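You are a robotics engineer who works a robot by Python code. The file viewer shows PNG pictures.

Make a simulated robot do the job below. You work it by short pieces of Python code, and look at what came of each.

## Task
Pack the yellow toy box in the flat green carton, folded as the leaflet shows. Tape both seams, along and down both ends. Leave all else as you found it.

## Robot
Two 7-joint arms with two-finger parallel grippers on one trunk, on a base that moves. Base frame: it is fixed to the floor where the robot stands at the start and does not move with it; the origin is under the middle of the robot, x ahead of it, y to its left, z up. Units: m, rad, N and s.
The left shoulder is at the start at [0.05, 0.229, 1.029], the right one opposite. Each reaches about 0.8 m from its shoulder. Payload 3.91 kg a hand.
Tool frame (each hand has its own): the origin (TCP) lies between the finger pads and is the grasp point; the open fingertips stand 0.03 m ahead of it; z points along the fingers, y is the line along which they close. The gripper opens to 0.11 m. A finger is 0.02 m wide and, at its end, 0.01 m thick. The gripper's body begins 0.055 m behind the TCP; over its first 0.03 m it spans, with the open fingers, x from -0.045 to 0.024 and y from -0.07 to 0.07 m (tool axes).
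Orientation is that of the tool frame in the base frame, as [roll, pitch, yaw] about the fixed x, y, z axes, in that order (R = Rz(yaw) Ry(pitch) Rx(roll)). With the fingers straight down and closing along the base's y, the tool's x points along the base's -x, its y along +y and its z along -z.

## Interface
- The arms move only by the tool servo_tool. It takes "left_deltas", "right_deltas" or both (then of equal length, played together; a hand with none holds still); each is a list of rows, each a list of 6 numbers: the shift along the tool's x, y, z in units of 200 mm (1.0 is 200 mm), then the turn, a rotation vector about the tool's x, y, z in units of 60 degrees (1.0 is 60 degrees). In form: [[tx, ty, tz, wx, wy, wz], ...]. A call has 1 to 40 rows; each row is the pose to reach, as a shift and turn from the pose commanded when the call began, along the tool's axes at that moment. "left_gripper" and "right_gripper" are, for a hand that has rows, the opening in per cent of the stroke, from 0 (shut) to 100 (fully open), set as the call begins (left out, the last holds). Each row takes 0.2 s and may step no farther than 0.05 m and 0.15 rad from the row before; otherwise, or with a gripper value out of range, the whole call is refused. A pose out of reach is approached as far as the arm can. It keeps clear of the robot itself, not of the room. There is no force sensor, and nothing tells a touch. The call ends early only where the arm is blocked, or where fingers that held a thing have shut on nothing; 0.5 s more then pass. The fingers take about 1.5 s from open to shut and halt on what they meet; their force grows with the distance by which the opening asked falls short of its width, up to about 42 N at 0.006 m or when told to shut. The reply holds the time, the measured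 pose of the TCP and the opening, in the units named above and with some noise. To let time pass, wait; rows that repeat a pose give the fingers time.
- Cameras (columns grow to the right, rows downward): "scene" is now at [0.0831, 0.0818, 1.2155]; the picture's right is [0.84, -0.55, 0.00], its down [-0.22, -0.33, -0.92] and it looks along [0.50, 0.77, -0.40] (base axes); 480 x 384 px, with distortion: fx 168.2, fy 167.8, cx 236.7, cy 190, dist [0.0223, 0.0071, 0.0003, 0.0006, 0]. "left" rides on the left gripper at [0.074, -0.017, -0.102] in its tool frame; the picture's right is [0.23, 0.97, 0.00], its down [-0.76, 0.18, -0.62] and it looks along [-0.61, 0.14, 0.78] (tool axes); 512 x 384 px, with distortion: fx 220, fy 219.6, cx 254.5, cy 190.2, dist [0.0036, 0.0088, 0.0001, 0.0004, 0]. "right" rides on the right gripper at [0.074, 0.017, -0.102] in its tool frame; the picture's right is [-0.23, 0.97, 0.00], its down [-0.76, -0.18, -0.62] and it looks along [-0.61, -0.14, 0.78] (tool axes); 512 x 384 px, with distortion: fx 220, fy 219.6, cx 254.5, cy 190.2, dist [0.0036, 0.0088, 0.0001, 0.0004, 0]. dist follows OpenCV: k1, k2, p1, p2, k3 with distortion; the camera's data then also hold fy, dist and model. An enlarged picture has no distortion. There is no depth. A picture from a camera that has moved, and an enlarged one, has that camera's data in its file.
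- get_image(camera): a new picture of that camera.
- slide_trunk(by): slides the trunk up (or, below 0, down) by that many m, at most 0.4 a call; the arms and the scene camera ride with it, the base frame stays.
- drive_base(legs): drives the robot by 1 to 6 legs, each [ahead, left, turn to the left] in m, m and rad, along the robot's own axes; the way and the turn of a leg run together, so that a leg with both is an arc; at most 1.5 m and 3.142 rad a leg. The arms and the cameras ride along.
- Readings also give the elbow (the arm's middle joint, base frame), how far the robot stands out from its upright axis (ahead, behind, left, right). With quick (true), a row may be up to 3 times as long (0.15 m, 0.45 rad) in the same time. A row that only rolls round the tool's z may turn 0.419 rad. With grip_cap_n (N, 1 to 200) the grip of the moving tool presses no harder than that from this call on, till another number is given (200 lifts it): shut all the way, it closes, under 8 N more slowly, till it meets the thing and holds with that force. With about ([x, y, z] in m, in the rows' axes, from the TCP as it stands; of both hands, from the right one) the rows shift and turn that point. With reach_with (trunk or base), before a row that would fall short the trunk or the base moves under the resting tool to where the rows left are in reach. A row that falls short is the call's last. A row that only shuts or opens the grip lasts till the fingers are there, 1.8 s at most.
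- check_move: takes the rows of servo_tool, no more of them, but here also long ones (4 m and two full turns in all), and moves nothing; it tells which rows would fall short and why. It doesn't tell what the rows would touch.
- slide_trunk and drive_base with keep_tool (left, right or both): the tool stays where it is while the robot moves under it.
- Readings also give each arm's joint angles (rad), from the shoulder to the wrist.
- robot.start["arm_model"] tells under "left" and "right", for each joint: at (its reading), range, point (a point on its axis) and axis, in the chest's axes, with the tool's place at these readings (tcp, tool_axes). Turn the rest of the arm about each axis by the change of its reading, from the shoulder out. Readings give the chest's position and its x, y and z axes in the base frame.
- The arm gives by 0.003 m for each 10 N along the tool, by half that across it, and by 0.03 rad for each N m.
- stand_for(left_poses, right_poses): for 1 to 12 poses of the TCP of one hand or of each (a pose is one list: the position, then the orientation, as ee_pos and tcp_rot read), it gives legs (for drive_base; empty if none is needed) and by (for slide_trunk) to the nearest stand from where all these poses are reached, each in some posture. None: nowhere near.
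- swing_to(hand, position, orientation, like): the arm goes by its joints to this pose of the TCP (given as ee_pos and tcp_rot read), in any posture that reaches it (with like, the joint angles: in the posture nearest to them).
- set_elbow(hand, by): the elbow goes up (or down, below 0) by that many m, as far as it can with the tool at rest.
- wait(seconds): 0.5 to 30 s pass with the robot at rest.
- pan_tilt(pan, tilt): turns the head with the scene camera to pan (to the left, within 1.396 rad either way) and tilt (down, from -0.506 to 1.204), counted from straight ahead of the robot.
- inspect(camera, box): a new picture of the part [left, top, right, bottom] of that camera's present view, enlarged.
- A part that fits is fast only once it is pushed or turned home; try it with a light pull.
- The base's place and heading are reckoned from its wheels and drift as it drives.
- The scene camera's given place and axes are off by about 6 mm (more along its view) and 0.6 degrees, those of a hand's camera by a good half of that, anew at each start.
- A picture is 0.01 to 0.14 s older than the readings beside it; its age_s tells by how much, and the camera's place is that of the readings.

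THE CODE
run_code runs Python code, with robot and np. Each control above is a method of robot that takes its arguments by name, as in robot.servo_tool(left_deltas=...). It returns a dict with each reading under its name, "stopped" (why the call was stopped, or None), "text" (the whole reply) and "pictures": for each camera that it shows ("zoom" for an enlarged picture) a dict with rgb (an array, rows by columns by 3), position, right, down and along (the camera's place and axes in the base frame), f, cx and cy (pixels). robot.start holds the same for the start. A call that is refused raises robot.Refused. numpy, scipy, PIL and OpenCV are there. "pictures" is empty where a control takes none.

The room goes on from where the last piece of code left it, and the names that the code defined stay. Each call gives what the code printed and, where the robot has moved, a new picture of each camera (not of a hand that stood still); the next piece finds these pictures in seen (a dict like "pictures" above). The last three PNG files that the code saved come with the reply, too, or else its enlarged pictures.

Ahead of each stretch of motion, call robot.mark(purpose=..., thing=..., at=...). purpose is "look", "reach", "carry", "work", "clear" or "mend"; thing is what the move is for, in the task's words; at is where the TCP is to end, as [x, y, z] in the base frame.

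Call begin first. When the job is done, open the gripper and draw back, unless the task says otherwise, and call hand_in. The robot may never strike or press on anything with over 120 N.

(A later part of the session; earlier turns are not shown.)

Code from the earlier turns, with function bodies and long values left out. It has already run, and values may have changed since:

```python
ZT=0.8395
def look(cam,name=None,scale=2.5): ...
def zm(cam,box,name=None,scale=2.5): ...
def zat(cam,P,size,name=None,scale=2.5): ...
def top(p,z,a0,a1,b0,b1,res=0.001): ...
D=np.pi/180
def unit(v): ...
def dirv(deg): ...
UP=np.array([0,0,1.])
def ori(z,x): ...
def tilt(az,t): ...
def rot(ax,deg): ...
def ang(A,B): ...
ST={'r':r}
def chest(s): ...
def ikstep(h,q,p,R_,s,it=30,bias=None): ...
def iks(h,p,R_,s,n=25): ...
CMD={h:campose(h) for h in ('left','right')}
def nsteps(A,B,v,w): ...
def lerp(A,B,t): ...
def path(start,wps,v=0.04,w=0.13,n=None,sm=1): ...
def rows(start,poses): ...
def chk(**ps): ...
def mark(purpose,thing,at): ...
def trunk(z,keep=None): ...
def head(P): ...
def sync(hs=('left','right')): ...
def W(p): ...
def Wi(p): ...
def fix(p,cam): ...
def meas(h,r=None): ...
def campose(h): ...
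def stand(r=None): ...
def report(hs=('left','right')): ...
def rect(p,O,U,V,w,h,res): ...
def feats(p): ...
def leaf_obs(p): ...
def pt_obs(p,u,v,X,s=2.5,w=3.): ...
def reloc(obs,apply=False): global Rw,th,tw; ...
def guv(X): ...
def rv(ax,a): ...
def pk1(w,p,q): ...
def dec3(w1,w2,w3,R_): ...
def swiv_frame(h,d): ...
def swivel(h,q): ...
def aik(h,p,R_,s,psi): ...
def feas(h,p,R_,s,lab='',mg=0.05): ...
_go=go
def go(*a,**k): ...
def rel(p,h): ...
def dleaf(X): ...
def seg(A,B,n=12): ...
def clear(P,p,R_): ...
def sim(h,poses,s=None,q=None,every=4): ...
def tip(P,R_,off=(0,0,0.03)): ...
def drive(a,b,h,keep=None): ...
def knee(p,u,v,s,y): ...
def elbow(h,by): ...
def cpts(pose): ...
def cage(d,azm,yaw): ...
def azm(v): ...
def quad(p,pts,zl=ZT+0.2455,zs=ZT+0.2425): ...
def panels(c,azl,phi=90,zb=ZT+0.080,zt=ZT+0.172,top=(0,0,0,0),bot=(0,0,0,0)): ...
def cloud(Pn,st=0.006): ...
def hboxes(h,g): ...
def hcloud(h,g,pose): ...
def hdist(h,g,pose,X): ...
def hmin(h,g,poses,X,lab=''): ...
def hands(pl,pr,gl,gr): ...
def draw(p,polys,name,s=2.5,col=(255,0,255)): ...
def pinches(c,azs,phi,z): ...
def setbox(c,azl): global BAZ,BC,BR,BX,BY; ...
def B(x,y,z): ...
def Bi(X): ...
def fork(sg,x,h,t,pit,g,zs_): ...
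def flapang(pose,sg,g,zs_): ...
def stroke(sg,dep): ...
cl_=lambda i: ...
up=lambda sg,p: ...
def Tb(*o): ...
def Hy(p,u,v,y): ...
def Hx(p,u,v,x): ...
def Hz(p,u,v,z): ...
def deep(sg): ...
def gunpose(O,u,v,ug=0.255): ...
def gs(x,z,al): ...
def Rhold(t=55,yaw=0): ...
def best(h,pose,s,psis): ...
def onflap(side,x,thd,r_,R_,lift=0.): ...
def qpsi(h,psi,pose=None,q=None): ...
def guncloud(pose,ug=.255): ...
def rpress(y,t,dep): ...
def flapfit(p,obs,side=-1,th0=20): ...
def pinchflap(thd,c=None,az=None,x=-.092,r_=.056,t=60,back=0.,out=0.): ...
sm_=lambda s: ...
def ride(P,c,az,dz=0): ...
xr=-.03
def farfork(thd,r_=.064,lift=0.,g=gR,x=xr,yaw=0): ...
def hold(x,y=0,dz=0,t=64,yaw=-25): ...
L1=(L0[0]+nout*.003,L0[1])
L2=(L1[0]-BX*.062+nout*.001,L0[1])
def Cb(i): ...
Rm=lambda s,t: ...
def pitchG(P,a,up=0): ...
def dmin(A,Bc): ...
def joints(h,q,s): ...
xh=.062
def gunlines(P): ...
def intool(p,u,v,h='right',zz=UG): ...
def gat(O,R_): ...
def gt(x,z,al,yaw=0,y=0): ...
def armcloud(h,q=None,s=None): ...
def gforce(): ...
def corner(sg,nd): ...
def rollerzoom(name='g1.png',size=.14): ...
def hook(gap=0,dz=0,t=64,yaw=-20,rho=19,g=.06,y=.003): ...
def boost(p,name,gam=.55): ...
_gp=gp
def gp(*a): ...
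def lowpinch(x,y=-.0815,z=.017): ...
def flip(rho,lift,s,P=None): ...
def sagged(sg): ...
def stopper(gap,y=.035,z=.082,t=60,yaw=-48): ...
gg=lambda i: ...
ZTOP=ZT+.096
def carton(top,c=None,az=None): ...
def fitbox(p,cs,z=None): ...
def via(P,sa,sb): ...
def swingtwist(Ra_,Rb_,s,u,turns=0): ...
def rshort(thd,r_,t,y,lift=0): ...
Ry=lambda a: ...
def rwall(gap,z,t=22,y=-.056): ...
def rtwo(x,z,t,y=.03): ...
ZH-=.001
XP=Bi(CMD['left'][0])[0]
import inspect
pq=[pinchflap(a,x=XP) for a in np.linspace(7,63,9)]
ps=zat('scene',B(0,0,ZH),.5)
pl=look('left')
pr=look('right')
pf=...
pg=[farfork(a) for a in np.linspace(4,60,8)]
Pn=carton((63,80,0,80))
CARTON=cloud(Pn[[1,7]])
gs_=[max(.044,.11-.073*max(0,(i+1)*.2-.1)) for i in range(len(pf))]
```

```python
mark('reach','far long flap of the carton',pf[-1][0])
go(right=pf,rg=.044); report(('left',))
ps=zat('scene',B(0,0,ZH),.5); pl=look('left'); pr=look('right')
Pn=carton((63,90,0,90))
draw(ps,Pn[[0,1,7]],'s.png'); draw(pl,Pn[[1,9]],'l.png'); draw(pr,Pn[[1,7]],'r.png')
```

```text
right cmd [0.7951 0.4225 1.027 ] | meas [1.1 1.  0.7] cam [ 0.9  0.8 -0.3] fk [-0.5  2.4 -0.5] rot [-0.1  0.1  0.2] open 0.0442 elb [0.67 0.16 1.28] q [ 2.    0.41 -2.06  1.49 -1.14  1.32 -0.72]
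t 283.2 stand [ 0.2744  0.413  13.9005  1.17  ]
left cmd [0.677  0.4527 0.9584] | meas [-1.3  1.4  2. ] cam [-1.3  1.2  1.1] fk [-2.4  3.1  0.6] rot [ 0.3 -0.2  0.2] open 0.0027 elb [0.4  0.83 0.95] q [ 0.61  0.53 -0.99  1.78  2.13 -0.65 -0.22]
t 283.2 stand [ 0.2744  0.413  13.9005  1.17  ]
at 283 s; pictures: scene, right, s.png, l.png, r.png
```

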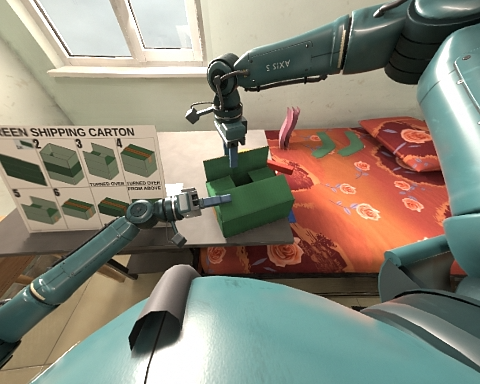

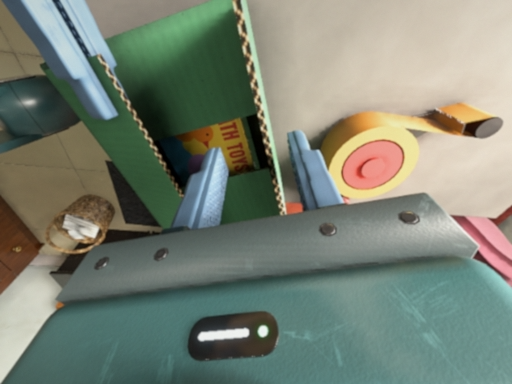

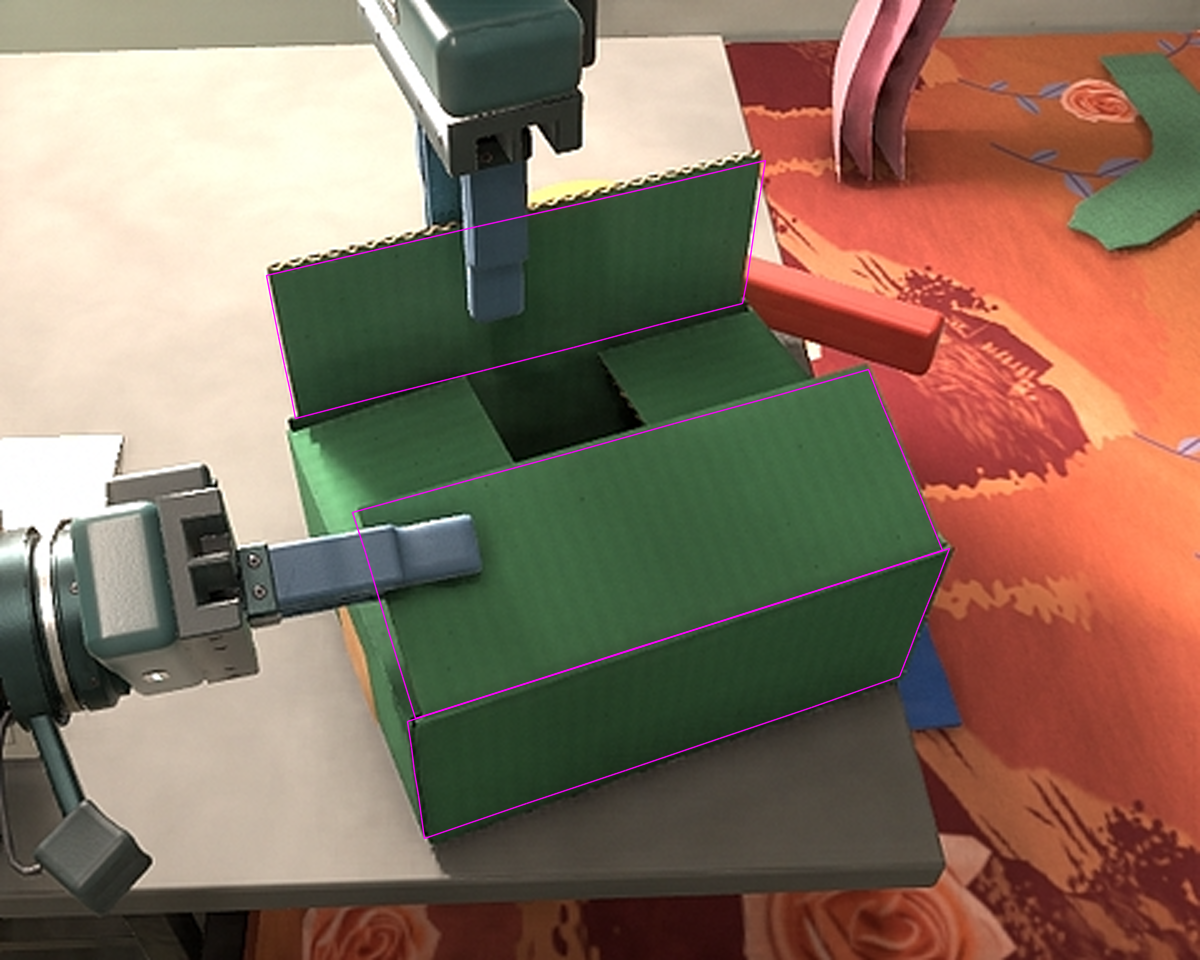

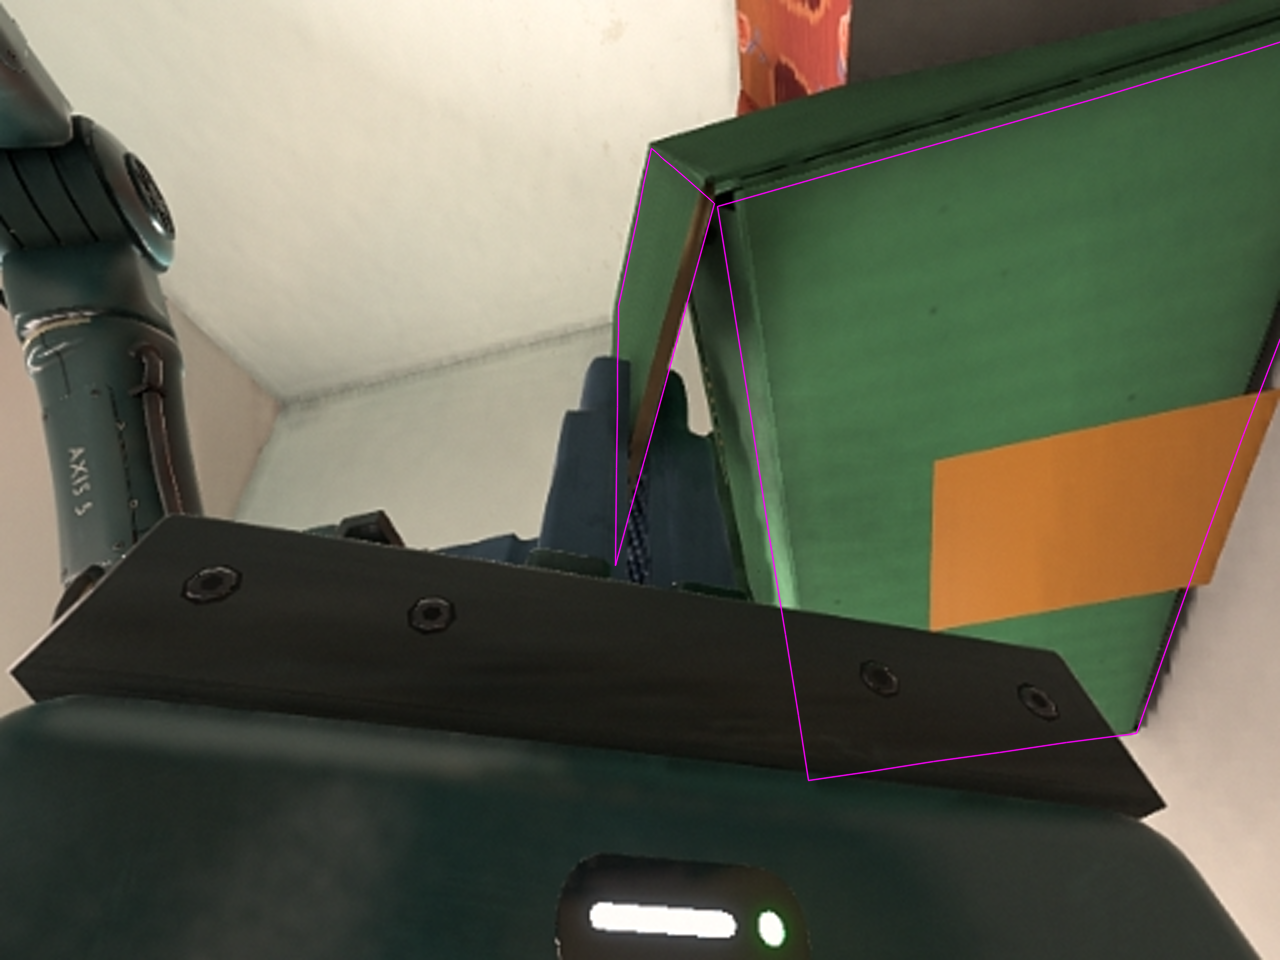

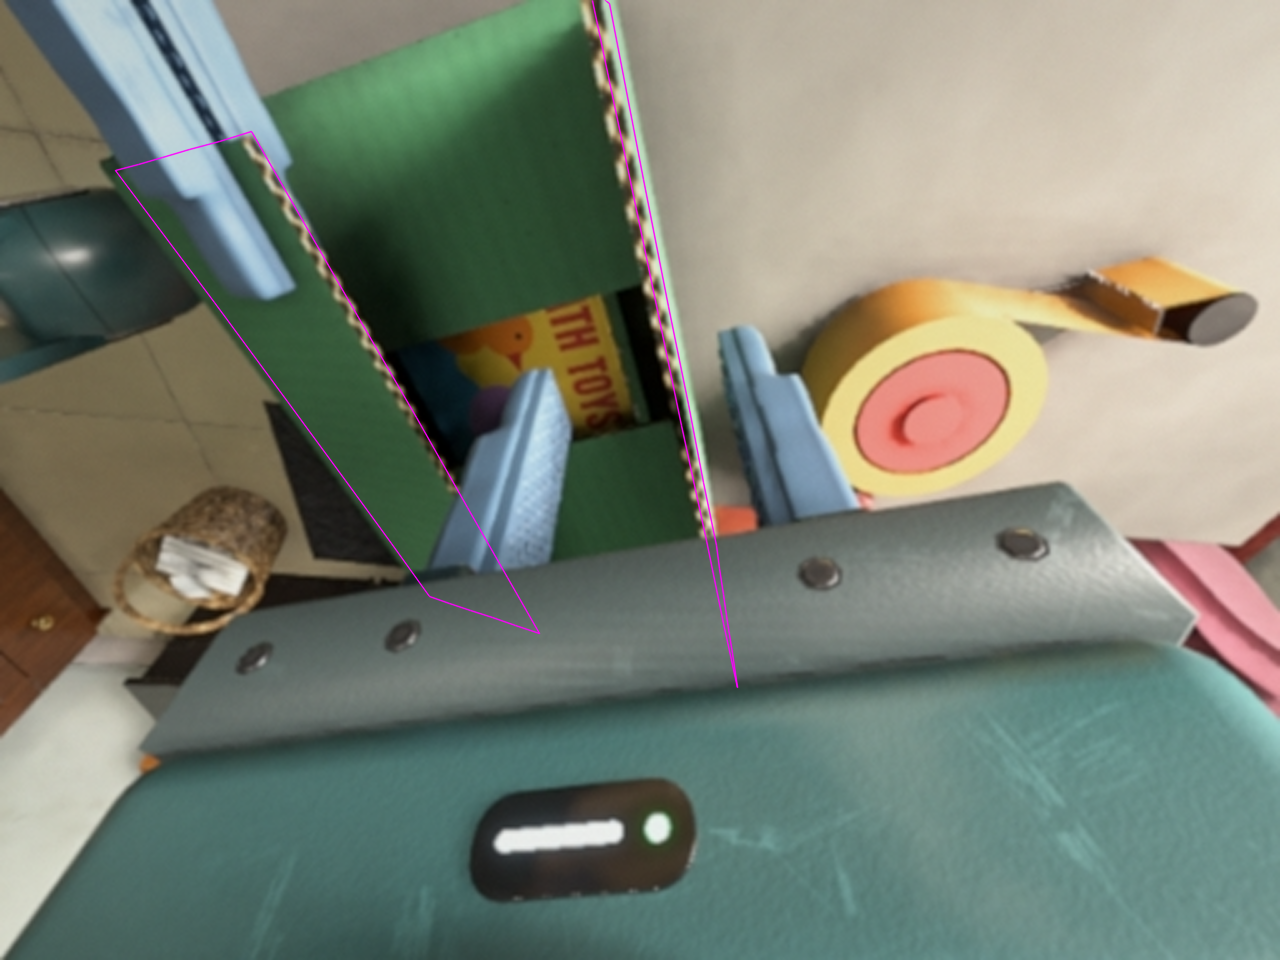

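```python
mark('work','far long flap of the carton',pg[-1][0])
go(right=pg); report(('left',))
ps=zat('scene',B(0,0,ZH),.4); pl=look('left'); pr=look('right')
Pn=carton((63,90,60,90))
draw(ps,Pn[[0,1,7]],'s.png'); draw(pl,Pn[[1,9]],'l.png'); draw(pr,Pn[[1,7]],'r.png')
```

```text
right cmd [0.7323 0.4017 0.9963] | meas [2.4 1.6 4.3] cam [1.2 1.8 5.7] fk [0.8 3.3 4.4] rot [ 0.1 -0.6  0. ] open 0.0442 elb [0.66 0.13 1.29] q [ 2.05  0.51 -2.11  1.82 -1.22  1.2  -0.52]
t 285.2 stand [ 0.2744  0.413  13.9005  1.1703]
left cmd [0.677  0.4527 0.9584] | meas [-3.2  1.1  1.5] cam [-3.5  1.   1.7] fk [-3.6  2.8  0. ] rot [ 0.1  0.  -0. ] open 0.0027 elb [0.4  0.83 0.95] q [ 0.6   0.53 -0.99  1.78  2.13 -0.65 -0.22]
t 285.2 stand [ 0.2744  0.413  13.9005  1.1703]
at 285 s; pictures: scene, right, s.png, l.png, r.png
```

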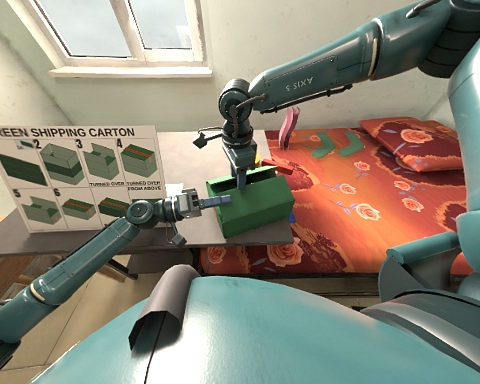

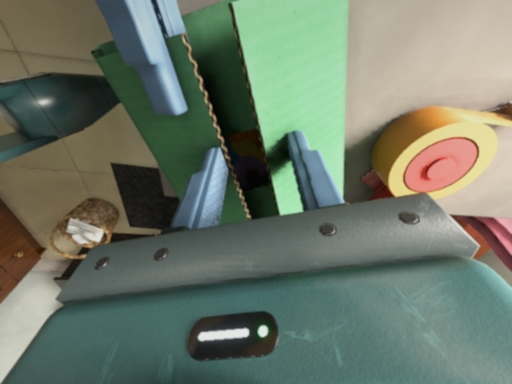

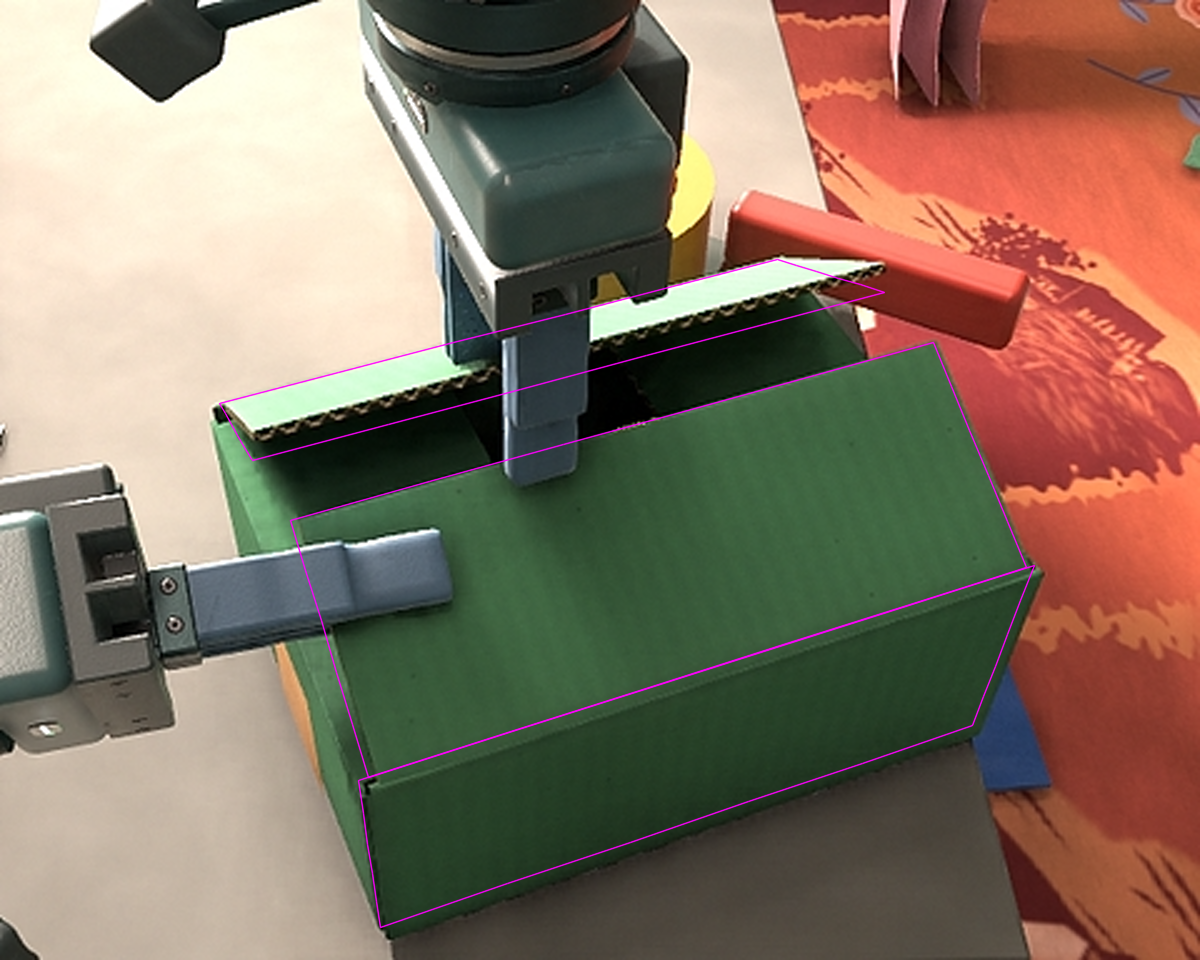

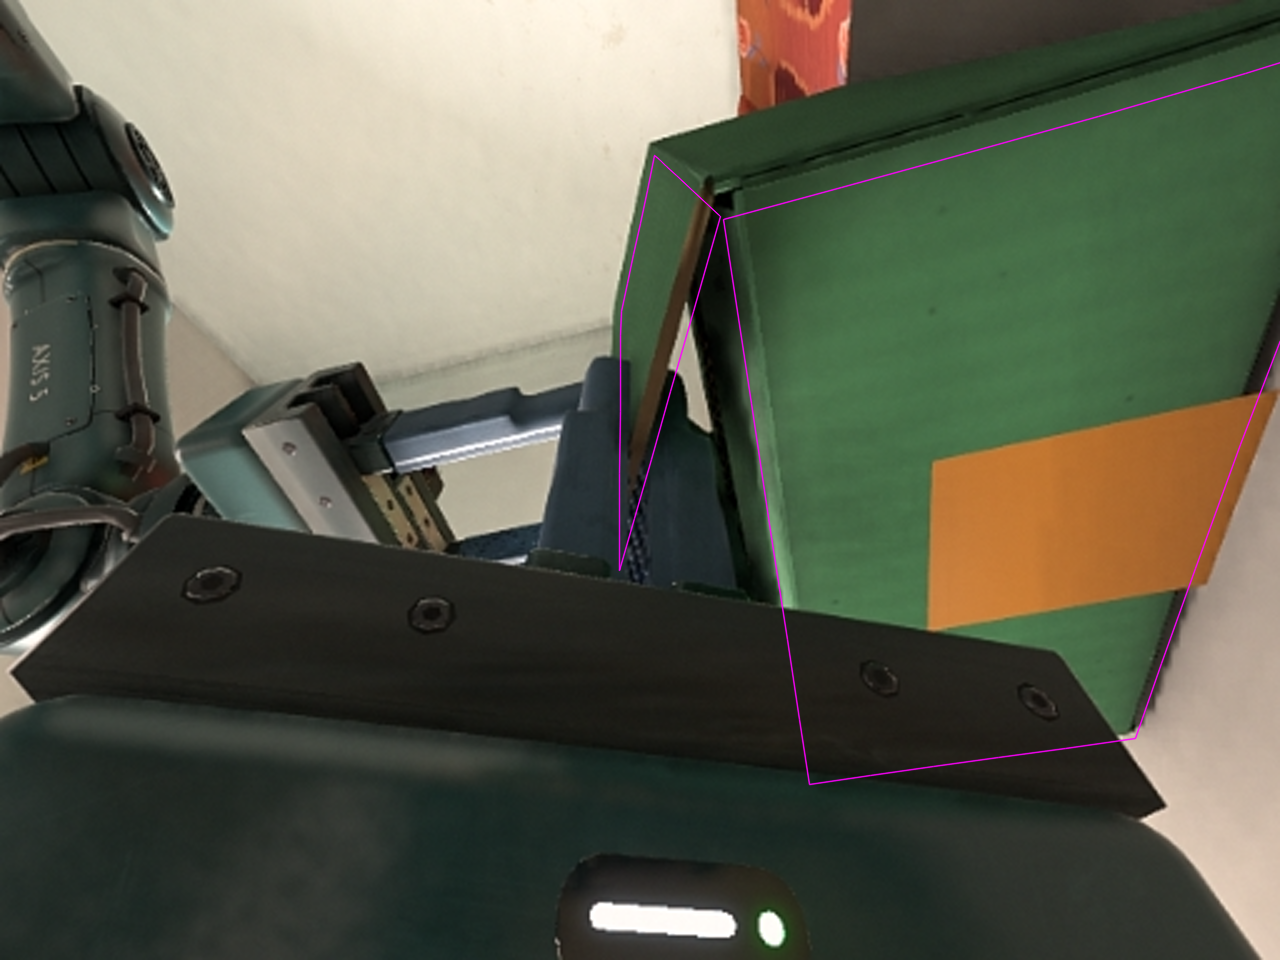

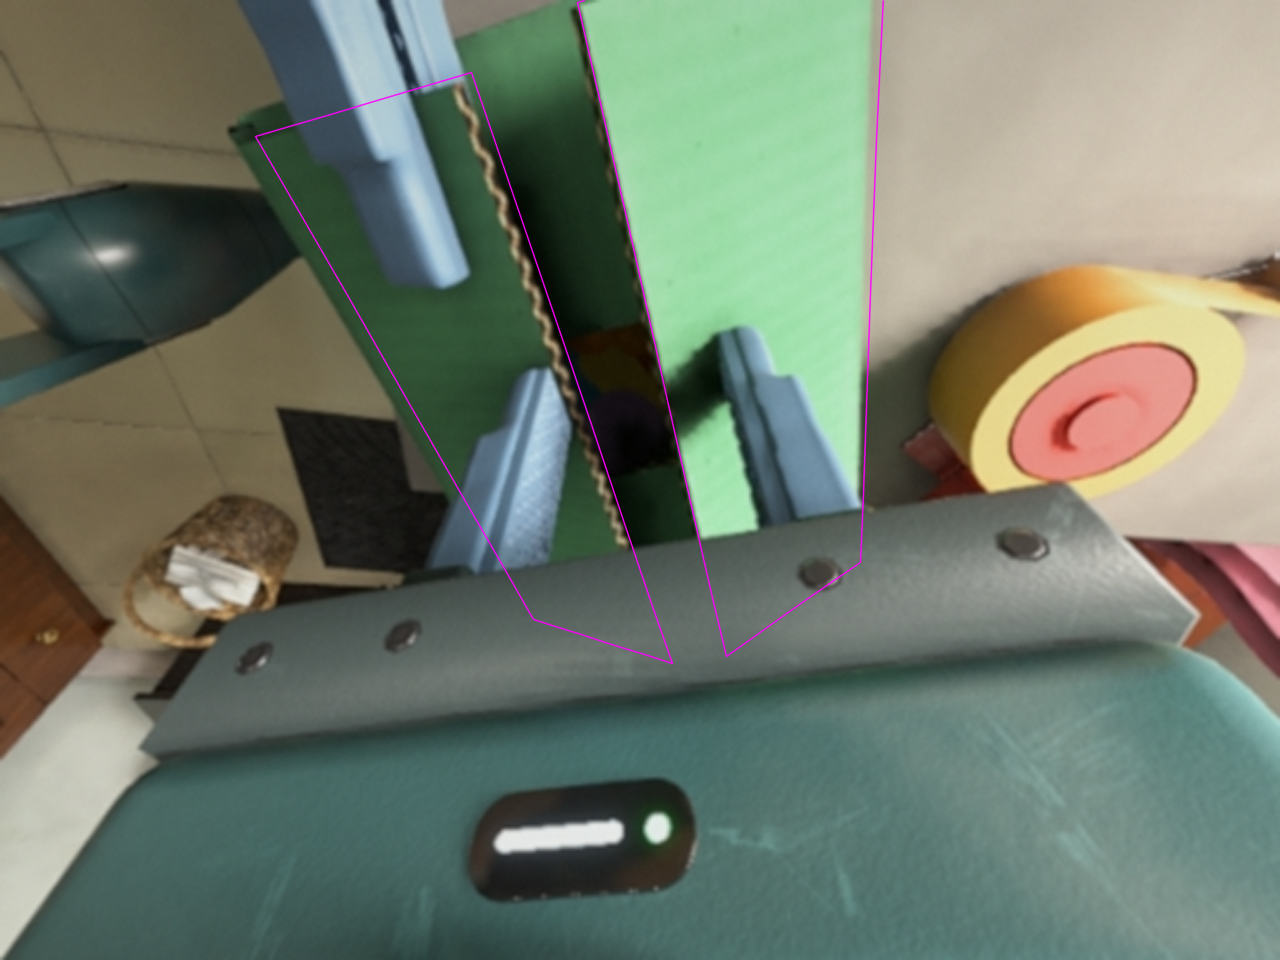

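```python
zm('scene',[0,115,165,240],'leaf.png')
print('L1',L1,'L2',L2)
P=CMD['left']; nout=-BY*np.cos(63*D)+UP*np.sin(63*D); print(P[1].T@nout)
L1=(P[0]+nout*.0025,P[1]); L2=(L1[0]-BX*.058,P[1])
Pn=carton((65,90,60,90)); CW_=cloud(Pn[[0,9]])
hmin('left',.015,[L1,lerp(L1,L2,.5),L2],CW_,'walls')
print('leaflet',[round(dleaf(hcloud('left',.015,p)).min(),3) for p in (L1,L2)], 'table',[round(hcloud('left',.015,p)[:,2].min()-ZT,3) for p in (L1,L2)])
q=sim('left',[L1,lerp(L1,L2,.5),L2],every=1)
ph=path(L2,[tip(B(-.125,-.065,ZTOP+.045),lerp(L2,hold(xh),.3)[1]),tip(B(-.05,-.08,ZTOP+.035),lerp(L2,hold(xh),.65)[1]),hold(xh-.005,-.06,.025),hold(xh,0,.007)])
print(len(ph),ang(L2[1],hold(xh)[1])/D)
q=sim('left',ph,q=q,every=2)
```

```text
L1 (array([0.6827, 0.4663, 1.0388]), array([[-0.9195,  0.389 , -0.0562],
       [ 0.1106,  0.1189, -0.9867],
       [-0.3771, -0.9135, -0.1524]])) L2 (array([0.6642, 0.5255, 1.0397]), array([[-0.9195,  0.389 , -0.0562],
       [ 0.1106,  0.1189, -0.9867],
       [-0.3771, -0.9135, -0.1524]]))
[-0. -1.  0.]
walls left {'f+': (7, 1), 'f-': (29, 1), 'F+': (4, 0), 'F-': (30, 0), 'body': (35, 0), 'side': (63, 0), 'wrist': (81, 0), 'cam': (79, 0)}
leaflet [np.float64(0.034), np.float64(0.024)] table [np.float64(0.059), np.float64(0.059)]
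0 [0.676 0.452 0.961] q [ 0.61  0.52 -1.    1.77  2.13 -0.65 -0.22] psi 53 elb [0.4  0.82 0.95] wr [0.63 0.64 0.97] 
1 [0.667 0.48  0.961] q [ 0.58  0.59 -0.95  1.81  2.17 -0.69 -0.25] psi 55 elb [0.38 0.84 0.95] wr [0.62 0.66 0.97] 
2 [0.658 0.507 0.961] q [ 0.53  0.66 -0.9   1.83  2.22 -0.74 -0.29] psi 57 elb [0.36 0.85 0.96] wr [0.62 0.69 0.97] 
left leaflet clearance [0.223 0.041 0.018] [0 0 2]
14 86.26757415321124
0 [0.648 0.504 0.968] q [ 0.58  0.74 -0.97  1.97  2.08 -0.57 -0.16] psi 61 elb [0.36 0.87 0.98] wr [0.59 0.68 0.99] 
2 [0.629 0.496 0.983] q [ 0.83  0.88 -1.29  2.22  1.23 -0.28  0.68] psi 74 elb [0.37 0.91 1.03] wr [0.54 0.66 1.03] 
4 [0.621 0.468 0.987] q [ 0.58  0.68 -1.07  2.36  0.53 -0.71  1.09] psi 55 elb [0.37 0.86 0.97] wr [0.51 0.61 1.05] 
6 [0.622 0.428 0.984] q [ 0.52  0.4  -1.14  2.37  0.11 -1.1   1.14] psi 41 elb [0.39 0.79 0.92] wr [0.48 0.53 1.06] 
8 [0.634 0.383 0.982] q [ 0.53  0.13 -1.28  2.23 -0.22 -1.38  1.12] psi 34 elb [0.42 0.71 0.91] wr [0.47 0.45 1.06] 
10 [0.657 0.333 0.981] q [ 0.58 -0.13 -1.39  1.95 -0.46 -1.54  1.11] psi 33 elb [0.45 0.63 0.92] wr [0.48 0.36 1.05] 
12 [0.699 0.308 0.972] q [ 0.63 -0.27 -1.4   1.67 -0.53 -1.53  1.14] psi 35 elb [0.46 0.59 0.94] wr [0.52 0.31 1.04] 
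13 [0.732 0.314 0.962] q [ 0.67 -0.26 -1.36  1.58 -0.51 -1.45  1.15] psi 36 elb [0.47 0.6  0.94] wr [0.55 0.32 1.03] 
left leaflet clearance [0.153 0.089 0.037] [13  0  0]
at 285 s; pictures: leaf.png
```

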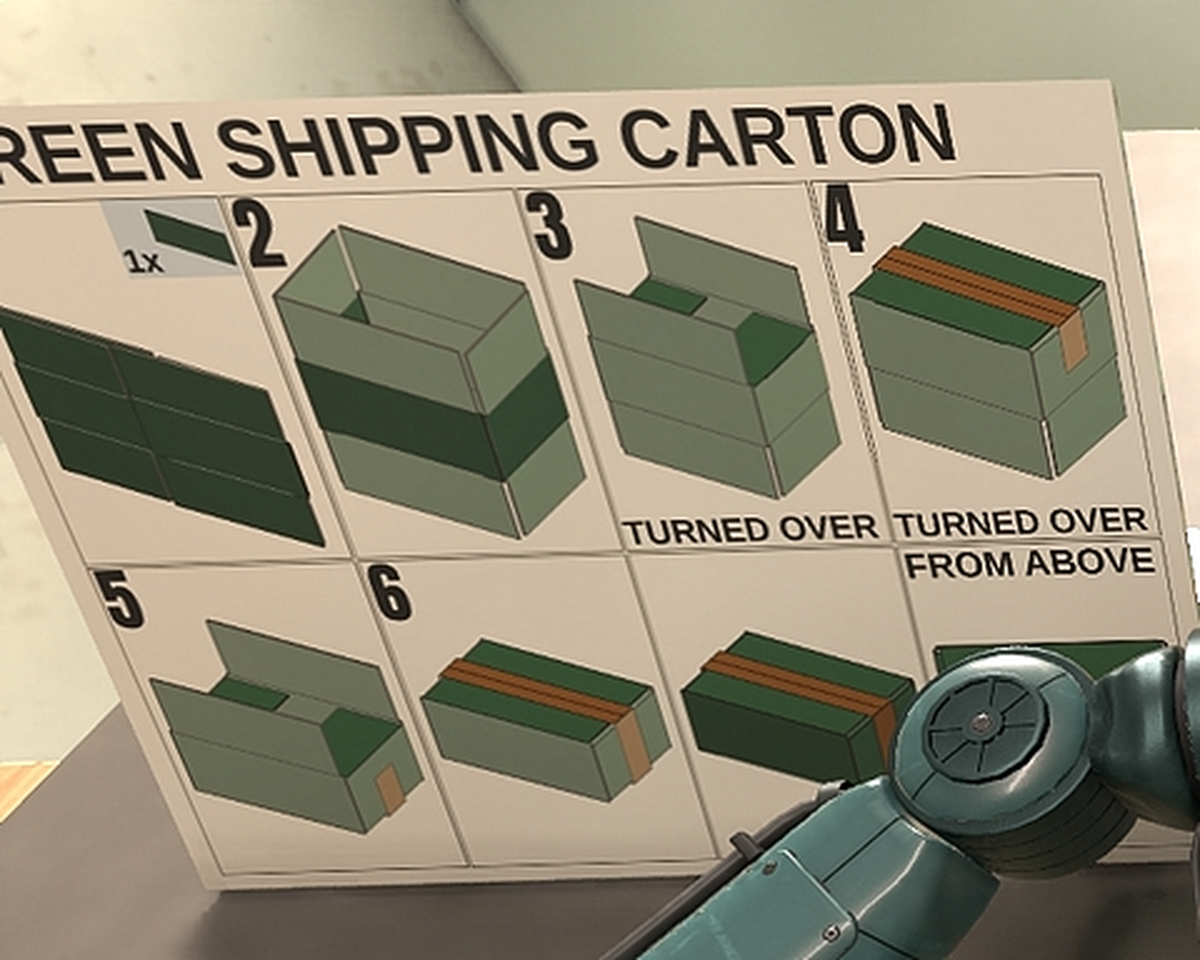

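```python
mark('clear','near long flap of the carton',L2[0])
go(left=[L1,L1,lerp(L1,L2,.25),lerp(L1,L2,.65),L2],lg=.015); report(('right',))
ps=zat('scene',B(0,0,ZH),.45); pl=look('left'); pr=look('right')
Pn=carton((65,90,60,90))
draw(ps,Pn[[0,1,7]],'s.png'); draw(pl,Pn[[1,7,9]],'l.png'); draw(pr,Pn[[1,7]],'r.png')
```

```text
left cmd [0.6577 0.5074 0.9607] | meas [-2.7  0.4  0.6] cam [-1.8  1.3 -0.4] fk [-2.8  3.9 -0.3] rot [ 0.1  0.1 -0. ] open 0.0149 elb [0.36 0.85 0.96] q [ 0.52  0.67 -0.88  1.84  2.22 -0.75 -0.29]
t 287.1 stand [ 0.2744  0.413  13.9005  1.1703]
right cmd [0.7323 0.4017 0.9963] | meas [2.4 1.6 4.2] cam [0.6 1.9 5.2] fk [0.4 3.2 4.5] rot [ 0.  -0.3  0.1] open 0.0443 elb [0.65 0.13 1.29] q [ 2.05  0.51 -2.11  1.81 -1.22  1.21 -0.52]
t 287.1 stand [ 0.2744  0.413  13.9005  1.1703]
at 287 s; pictures: scene, left, s.png, l.png, r.png
```

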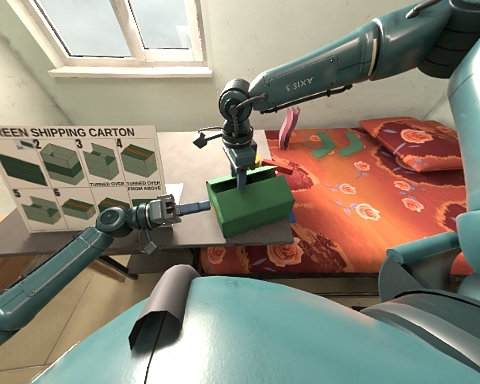

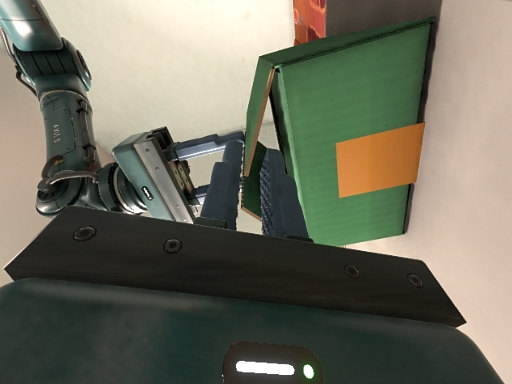

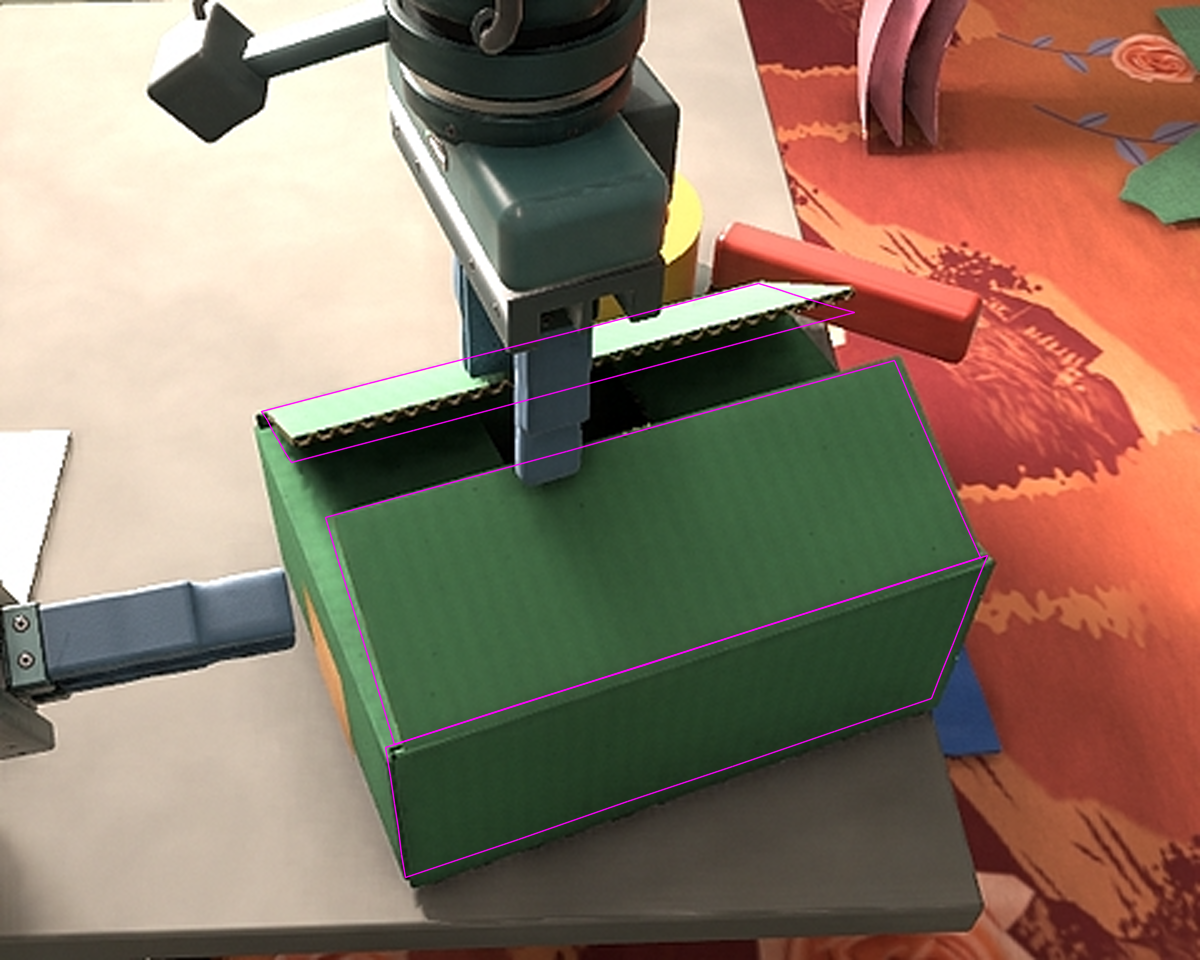

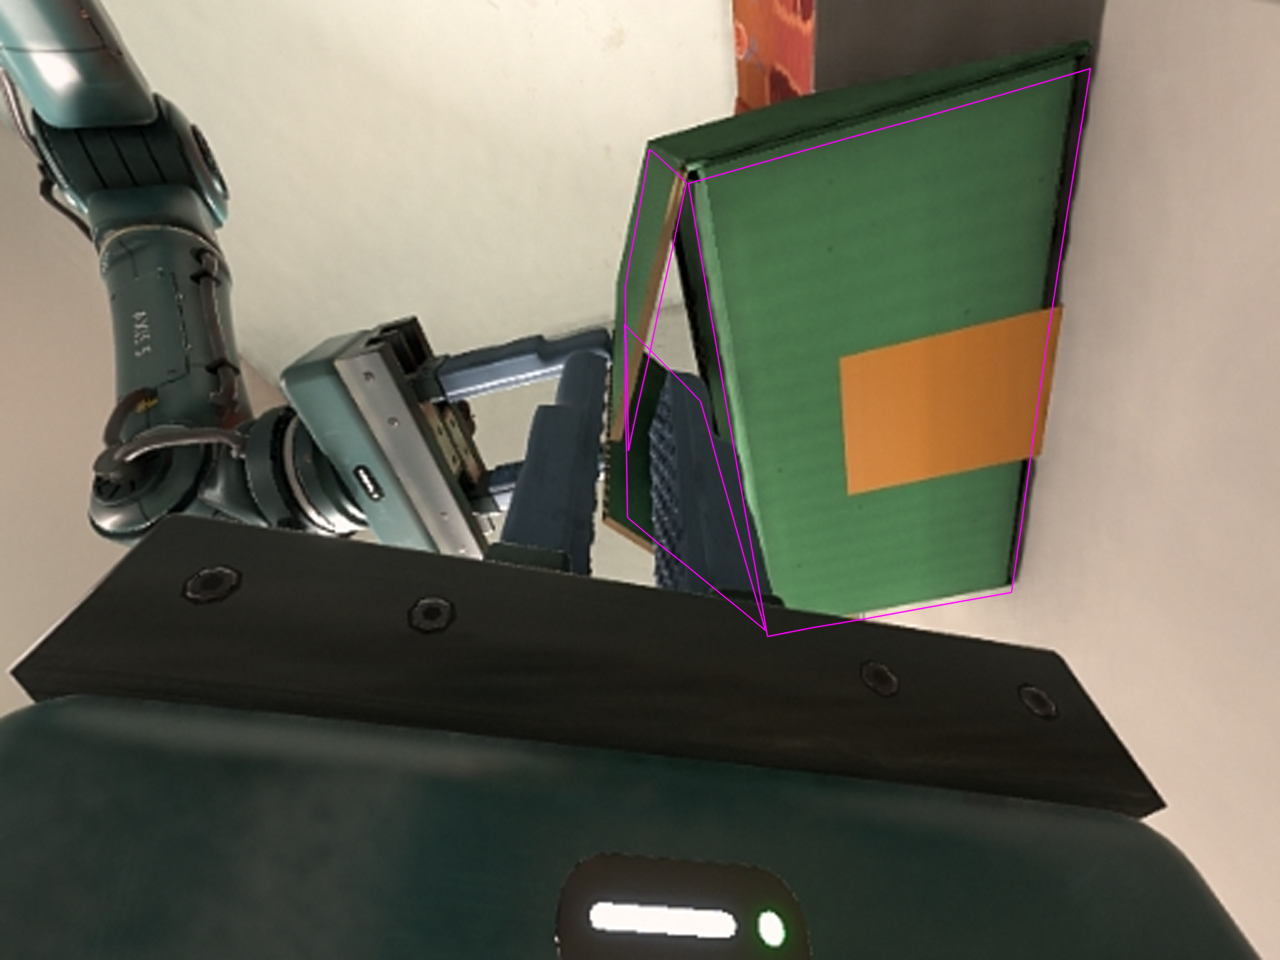

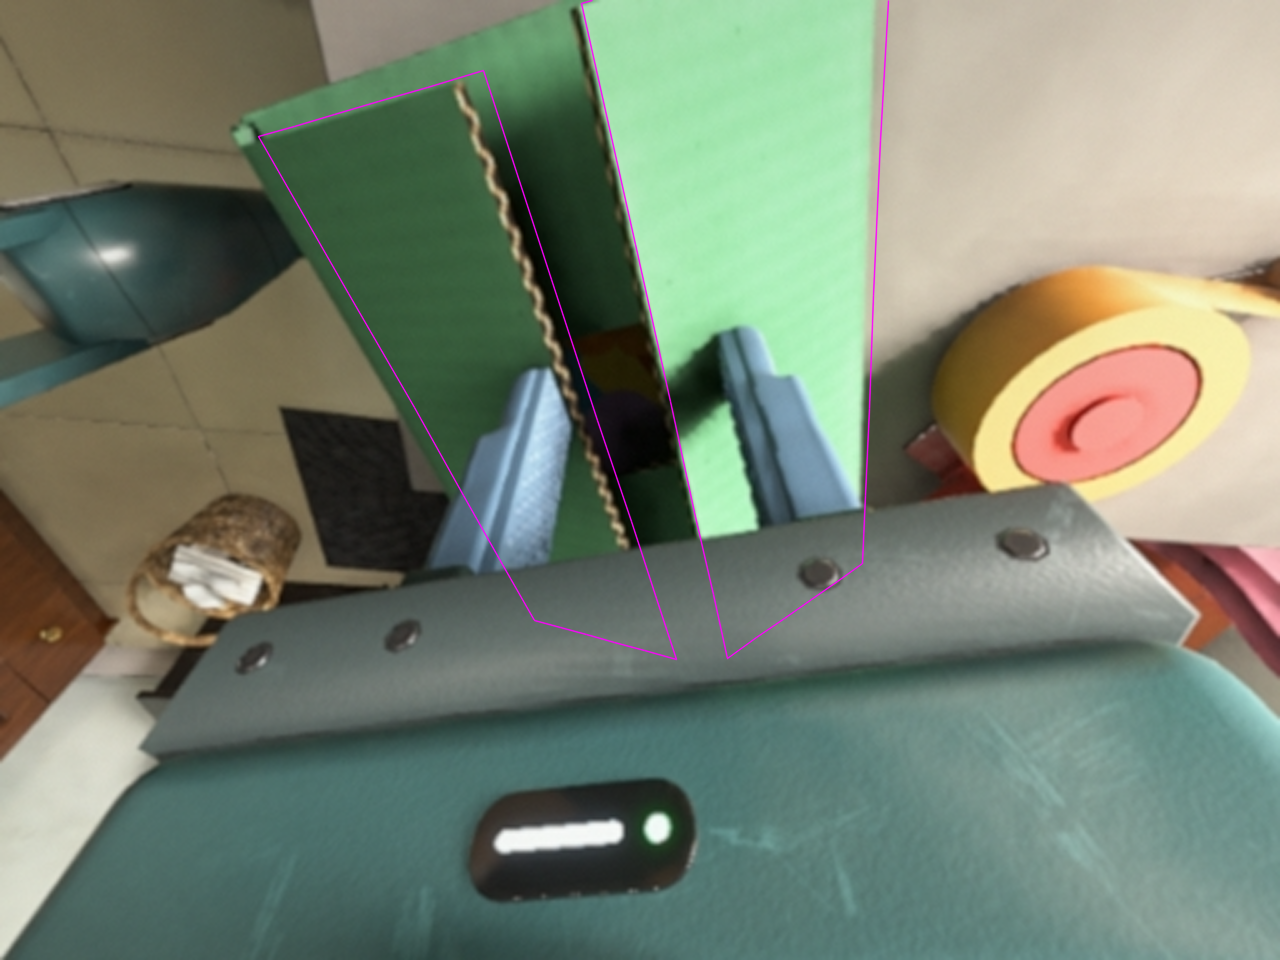

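```python
flat=tip(B(xr,-.0015,ZTOP-.002),Ry(0))
pfl=[lerp(CMD['right'],flat,s) for s in (.15,.35,.55,.75,.9,1)]
ph=path(L2,[tip(B(-.125,-.065,ZTOP+.045),lerp(L2,hold(xh),.3)[1]),tip(B(-.05,-.08,ZTOP+.035),lerp(L2,hold(xh),.65)[1]),hold(xh-.005,-.06,.025),hold(xh,-.015,.018)])
CARTON=cloud(carton((63,90,57,90)))
hmin('left',.06,ph[3:8],CARTON,'peaked'); hmin('left',.035,ph[:3],CARTON,'peaked')
CARTON=cloud(carton((88,90,88,90)))
hmin('left',.06,ph[5:],CARTON,'flat')
hands(ph,pfl,.06,.044)
print('table',np.round([hcloud('left',.06,p)[:,2].min()-ZT for p in ph],3))
chk(left=ph,right=pfl)
for dy in (-1,1):
    P=hold(xh); print((Bi(P[0]+P[1]@[.01,dy*.035,.03])-[0,0,ZTOP]).round(4))
```

```text
peaked left {'f+': (1, 2), 'f-': (43, 4), 'F+': (15, 3), 'F-': (61, 4), 'body': (52, 4), 'side': (100, 4), 'wrist': (100, 4), 'cam': (103, 4)}
peaked left {'f+': (17, 0), 'f-': (33, 0), 'F+': (44, 0), 'F-': (53, 0), 'body': (100, 0), 'side': (119, 0), 'wrist': (142, 0), 'cam': (137, 0)}
flat left {'f+': (12, 0), 'f-': (19, 7), 'F+': (21, 1), 'F-': (28, 7), 'body': (35, 7), 'side': (86, 7), 'wrist': (60, 7), 'cam': (53, 7)}
hand-hand left {'f+': (7, 9), 'f-': (33, 5), 'F+': (17, 12), 'F-': (44, 6), 'body': (2, 12), 'side': (30, 12), 'wrist': (41, 12), 'cam': (98, 12)}
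table [0.072 0.085 0.097 0.1   0.099 0.096 0.092 0.089 0.085 0.081 0.077 0.072
 0.066]
left every row is in reach
right every row is in reach
[ 0.0949 -0.012   0.    ]
[0.0291 0.012  0.    ]
at 287 s; pictures: scene
```

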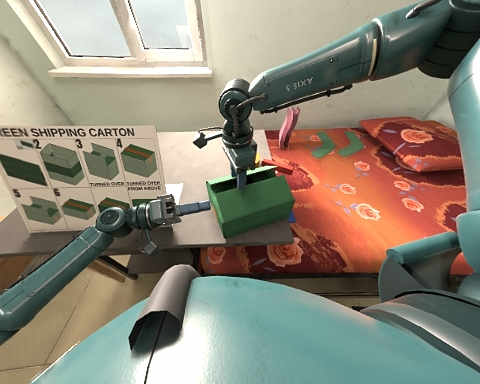

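```python
ph=path(L2,[tip(B(-.128,-.075,ZTOP+.045),lerp(L2,hold(xh),.3)[1]),tip(B(-.05,-.098,ZTOP+.035),lerp(L2,hold(xh),.65)[1]),hold(xh-.008,-.07,.025)])
hands(ph,pfl,.06,.044)
CARTON=cloud(carton((63,90,57,90))); hmin('left',.06,ph[3:8],CARTON,'peaked'); hmin('left',.035,ph[:3],CARTON,'peaked')
CARTON=cloud(carton((88,90,88,90))); hmin('left',.06,ph[5:],CARTON,'flat')
for g in (.044,.026,.02):
  for x_ in (.062,.066):
    pe=[hold(x_,-.04,.018),hold(x_,-.015,.012),hold(x_,0,.007),hold(x_,0,0)]
    print(g,x_,end=' '); hands(pe,[flat],.06,g)
    print(g,x_,end=' '); hmin('right',g,[flat]*4,lambda i:hcloud('left',.06,pe[i]))
q=sim('left',ph,every=2)
```

```text
hand-hand left {'f+': (19, 9), 'f-': (45, 5), 'F+': (32, 11), 'F-': (59, 6), 'body': (49, 10), 'side': (73, 9), 'wrist': (92, 10), 'cam': (139, 11)}
peaked left {'f+': (6, 2), 'f-': (53, 4), 'F+': (22, 3), 'F-': (72, 4), 'body': (64, 4), 'side': (108, 4), 'wrist': (114, 4), 'cam': (119, 4)}
peaked left {'f+': (18, 0), 'f-': (34, 0), 'F+': (44, 0), 'F-': (54, 0), 'body': (101, 0), 'side': (120, 0), 'wrist': (143, 0), 'cam': (138, 0)}
flat left {'f+': (12, 0), 'f-': (28, 6), 'F+': (22, 1), 'F-': (43, 6), 'body': (58, 3), 'side': (108, 2), 'wrist': (109, 3), 'cam': (108, 6)}
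0.044 0.062 hand-hand left {'f+': (34, 1), 'f-': (95, 1), 'F+': (18, 2), 'F-': (77, 2), 'body': (5, 3), 'side': (20, 2), 'wrist': (26, 2), 'cam': (86, 2)}
0.044 0.062  right {'f+': (40, 3), 'f-': (20, 3), 'F+': (39, 2), 'F-': (5, 2), 'body': (7, 2), 'side': (43, 2), 'wrist': (45, 2), 'cam': (89, 2)}
0.044 0.066 hand-hand left {'f+': (38, 1), 'f-': (98, 1), 'F+': (22, 2), 'F-': (81, 2), 'body': (7, 2), 'side': (24, 2), 'wrist': (26, 2), 'cam': (88, 2)}
0.044 0.066  right {'f+': (44, 3), 'f-': (20, 3), 'F+': (43, 2), 'F-': (7, 2), 'body': (7, 2), 'side': (42, 2), 'wrist': (46, 2), 'cam': (92, 2)}
0.026 0.062 hand-hand left {'f+': (34, 1), 'f-': (95, 1), 'F+': (21, 2), 'F-': (77, 2), 'body': (7, 2), 'side': (20, 2), 'wrist': (26, 2), 'cam': (94, 2)}
0.026 0.062  right {'f+': (36, 3), 'f-': (24, 2), 'F+': (35, 2), 'F-': (14, 2), 'body': (7, 2), 'side': (43, 2), 'wrist': (45, 2), 'cam': (89, 2)}
0.026 0.066 hand-hand left {'f+': (38, 1), 'f-': (98, 1), 'F+': (23, 1), 'F-': (81, 2), 'body': (7, 2), 'side': (24, 2), 'wrist': (26, 2), 'cam': (96, 2)}
0.026 0.066  right {'f+': (40, 3), 'f-': (28, 3), 'F+': (39, 2), 'F-': (15, 2), 'body': (7, 2), 'side': (42, 2), 'wrist': (46, 2), 'cam': (92, 2)}
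0.02 0.062 hand-hand left {'f+': (34, 1), 'f-': (95, 1), 'F+': (22, 2), 'F-': (77, 2), 'body': (7, 2), 'side': (20, 2), 'wrist': (26, 2), 'cam': (97, 2)}
0.02 0.062  right {'f+': (35, 2), 'f-': (25, 2), 'F+': (34, 2), 'F-': (17, 2), 'body': (7, 2), 'side': (43, 2), 'wrist': (45, 2), 'cam': (89, 2)}
0.02 0.066 hand-hand left {'f+': (38, 1), 'f-': (98, 1), 'F+': (23, 1), 'F-': (81, 2), 'body': (7, 2), 'side': (24, 2), 'wrist': (26, 2), 'cam': (98, 2)}
0.02 0.066  right {'f+': (39, 2), 'f-': (29, 2), 'F+': (38, 2), 'F-': (18, 2), 'body': (7, 2), 'side': (42, 2), 'wrist': (46, 2), 'cam': (92, 2)}
0 [0.645 0.504 0.968] q [ 0.56  0.74 -0.96  1.98  2.06 -0.57 -0.15] psi 61 elb [0.35 0.87 0.97] wr [0.59 0.68 0.99] 
2 [0.619 0.494 0.983] q [ 0.76  0.88 -1.23  2.25  1.15 -0.32  0.73] psi 72 elb [0.36 0.9  1.02] wr [0.53 0.66 1.03] 
4 [0.608 0.463 0.987] q [ 0.52  0.65 -1.04  2.4   0.47 -0.77  1.08] psi 52 elb [0.36 0.85 0.95] wr [0.49 0.6  1.05] 
6 [0.607 0.42  0.984] q [ 0.46  0.36 -1.16  2.4   0.03 -1.17  1.11] psi 36 elb [0.38 0.77 0.91] wr [0.47 0.52 1.06] 
8 [0.621 0.373 0.982] q [ 0.48  0.07 -1.31  2.23 -0.31 -1.43  1.09] psi 30 elb [0.41 0.69 0.9 ] wr [0.46 0.44 1.06] 
10 [0.649 0.324 0.981] q [ 0.53 -0.18 -1.4   1.92 -0.54 -1.57  1.08] psi 30 elb [0.44 0.61 0.91] wr [0.47 0.35 1.05] 
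11 [0.663 0.299 0.98 ] q [ 0.56 -0.3  -1.44  1.74 -0.62 -1.62  1.09] psi 31 elb [0.45 0.58 0.93] wr [0.48 0.3  1.05] 
left leaflet clearance [0.171 0.092 0.039] [11  0  0]
at 287 s; pictures: none, as the robot has not moved
```

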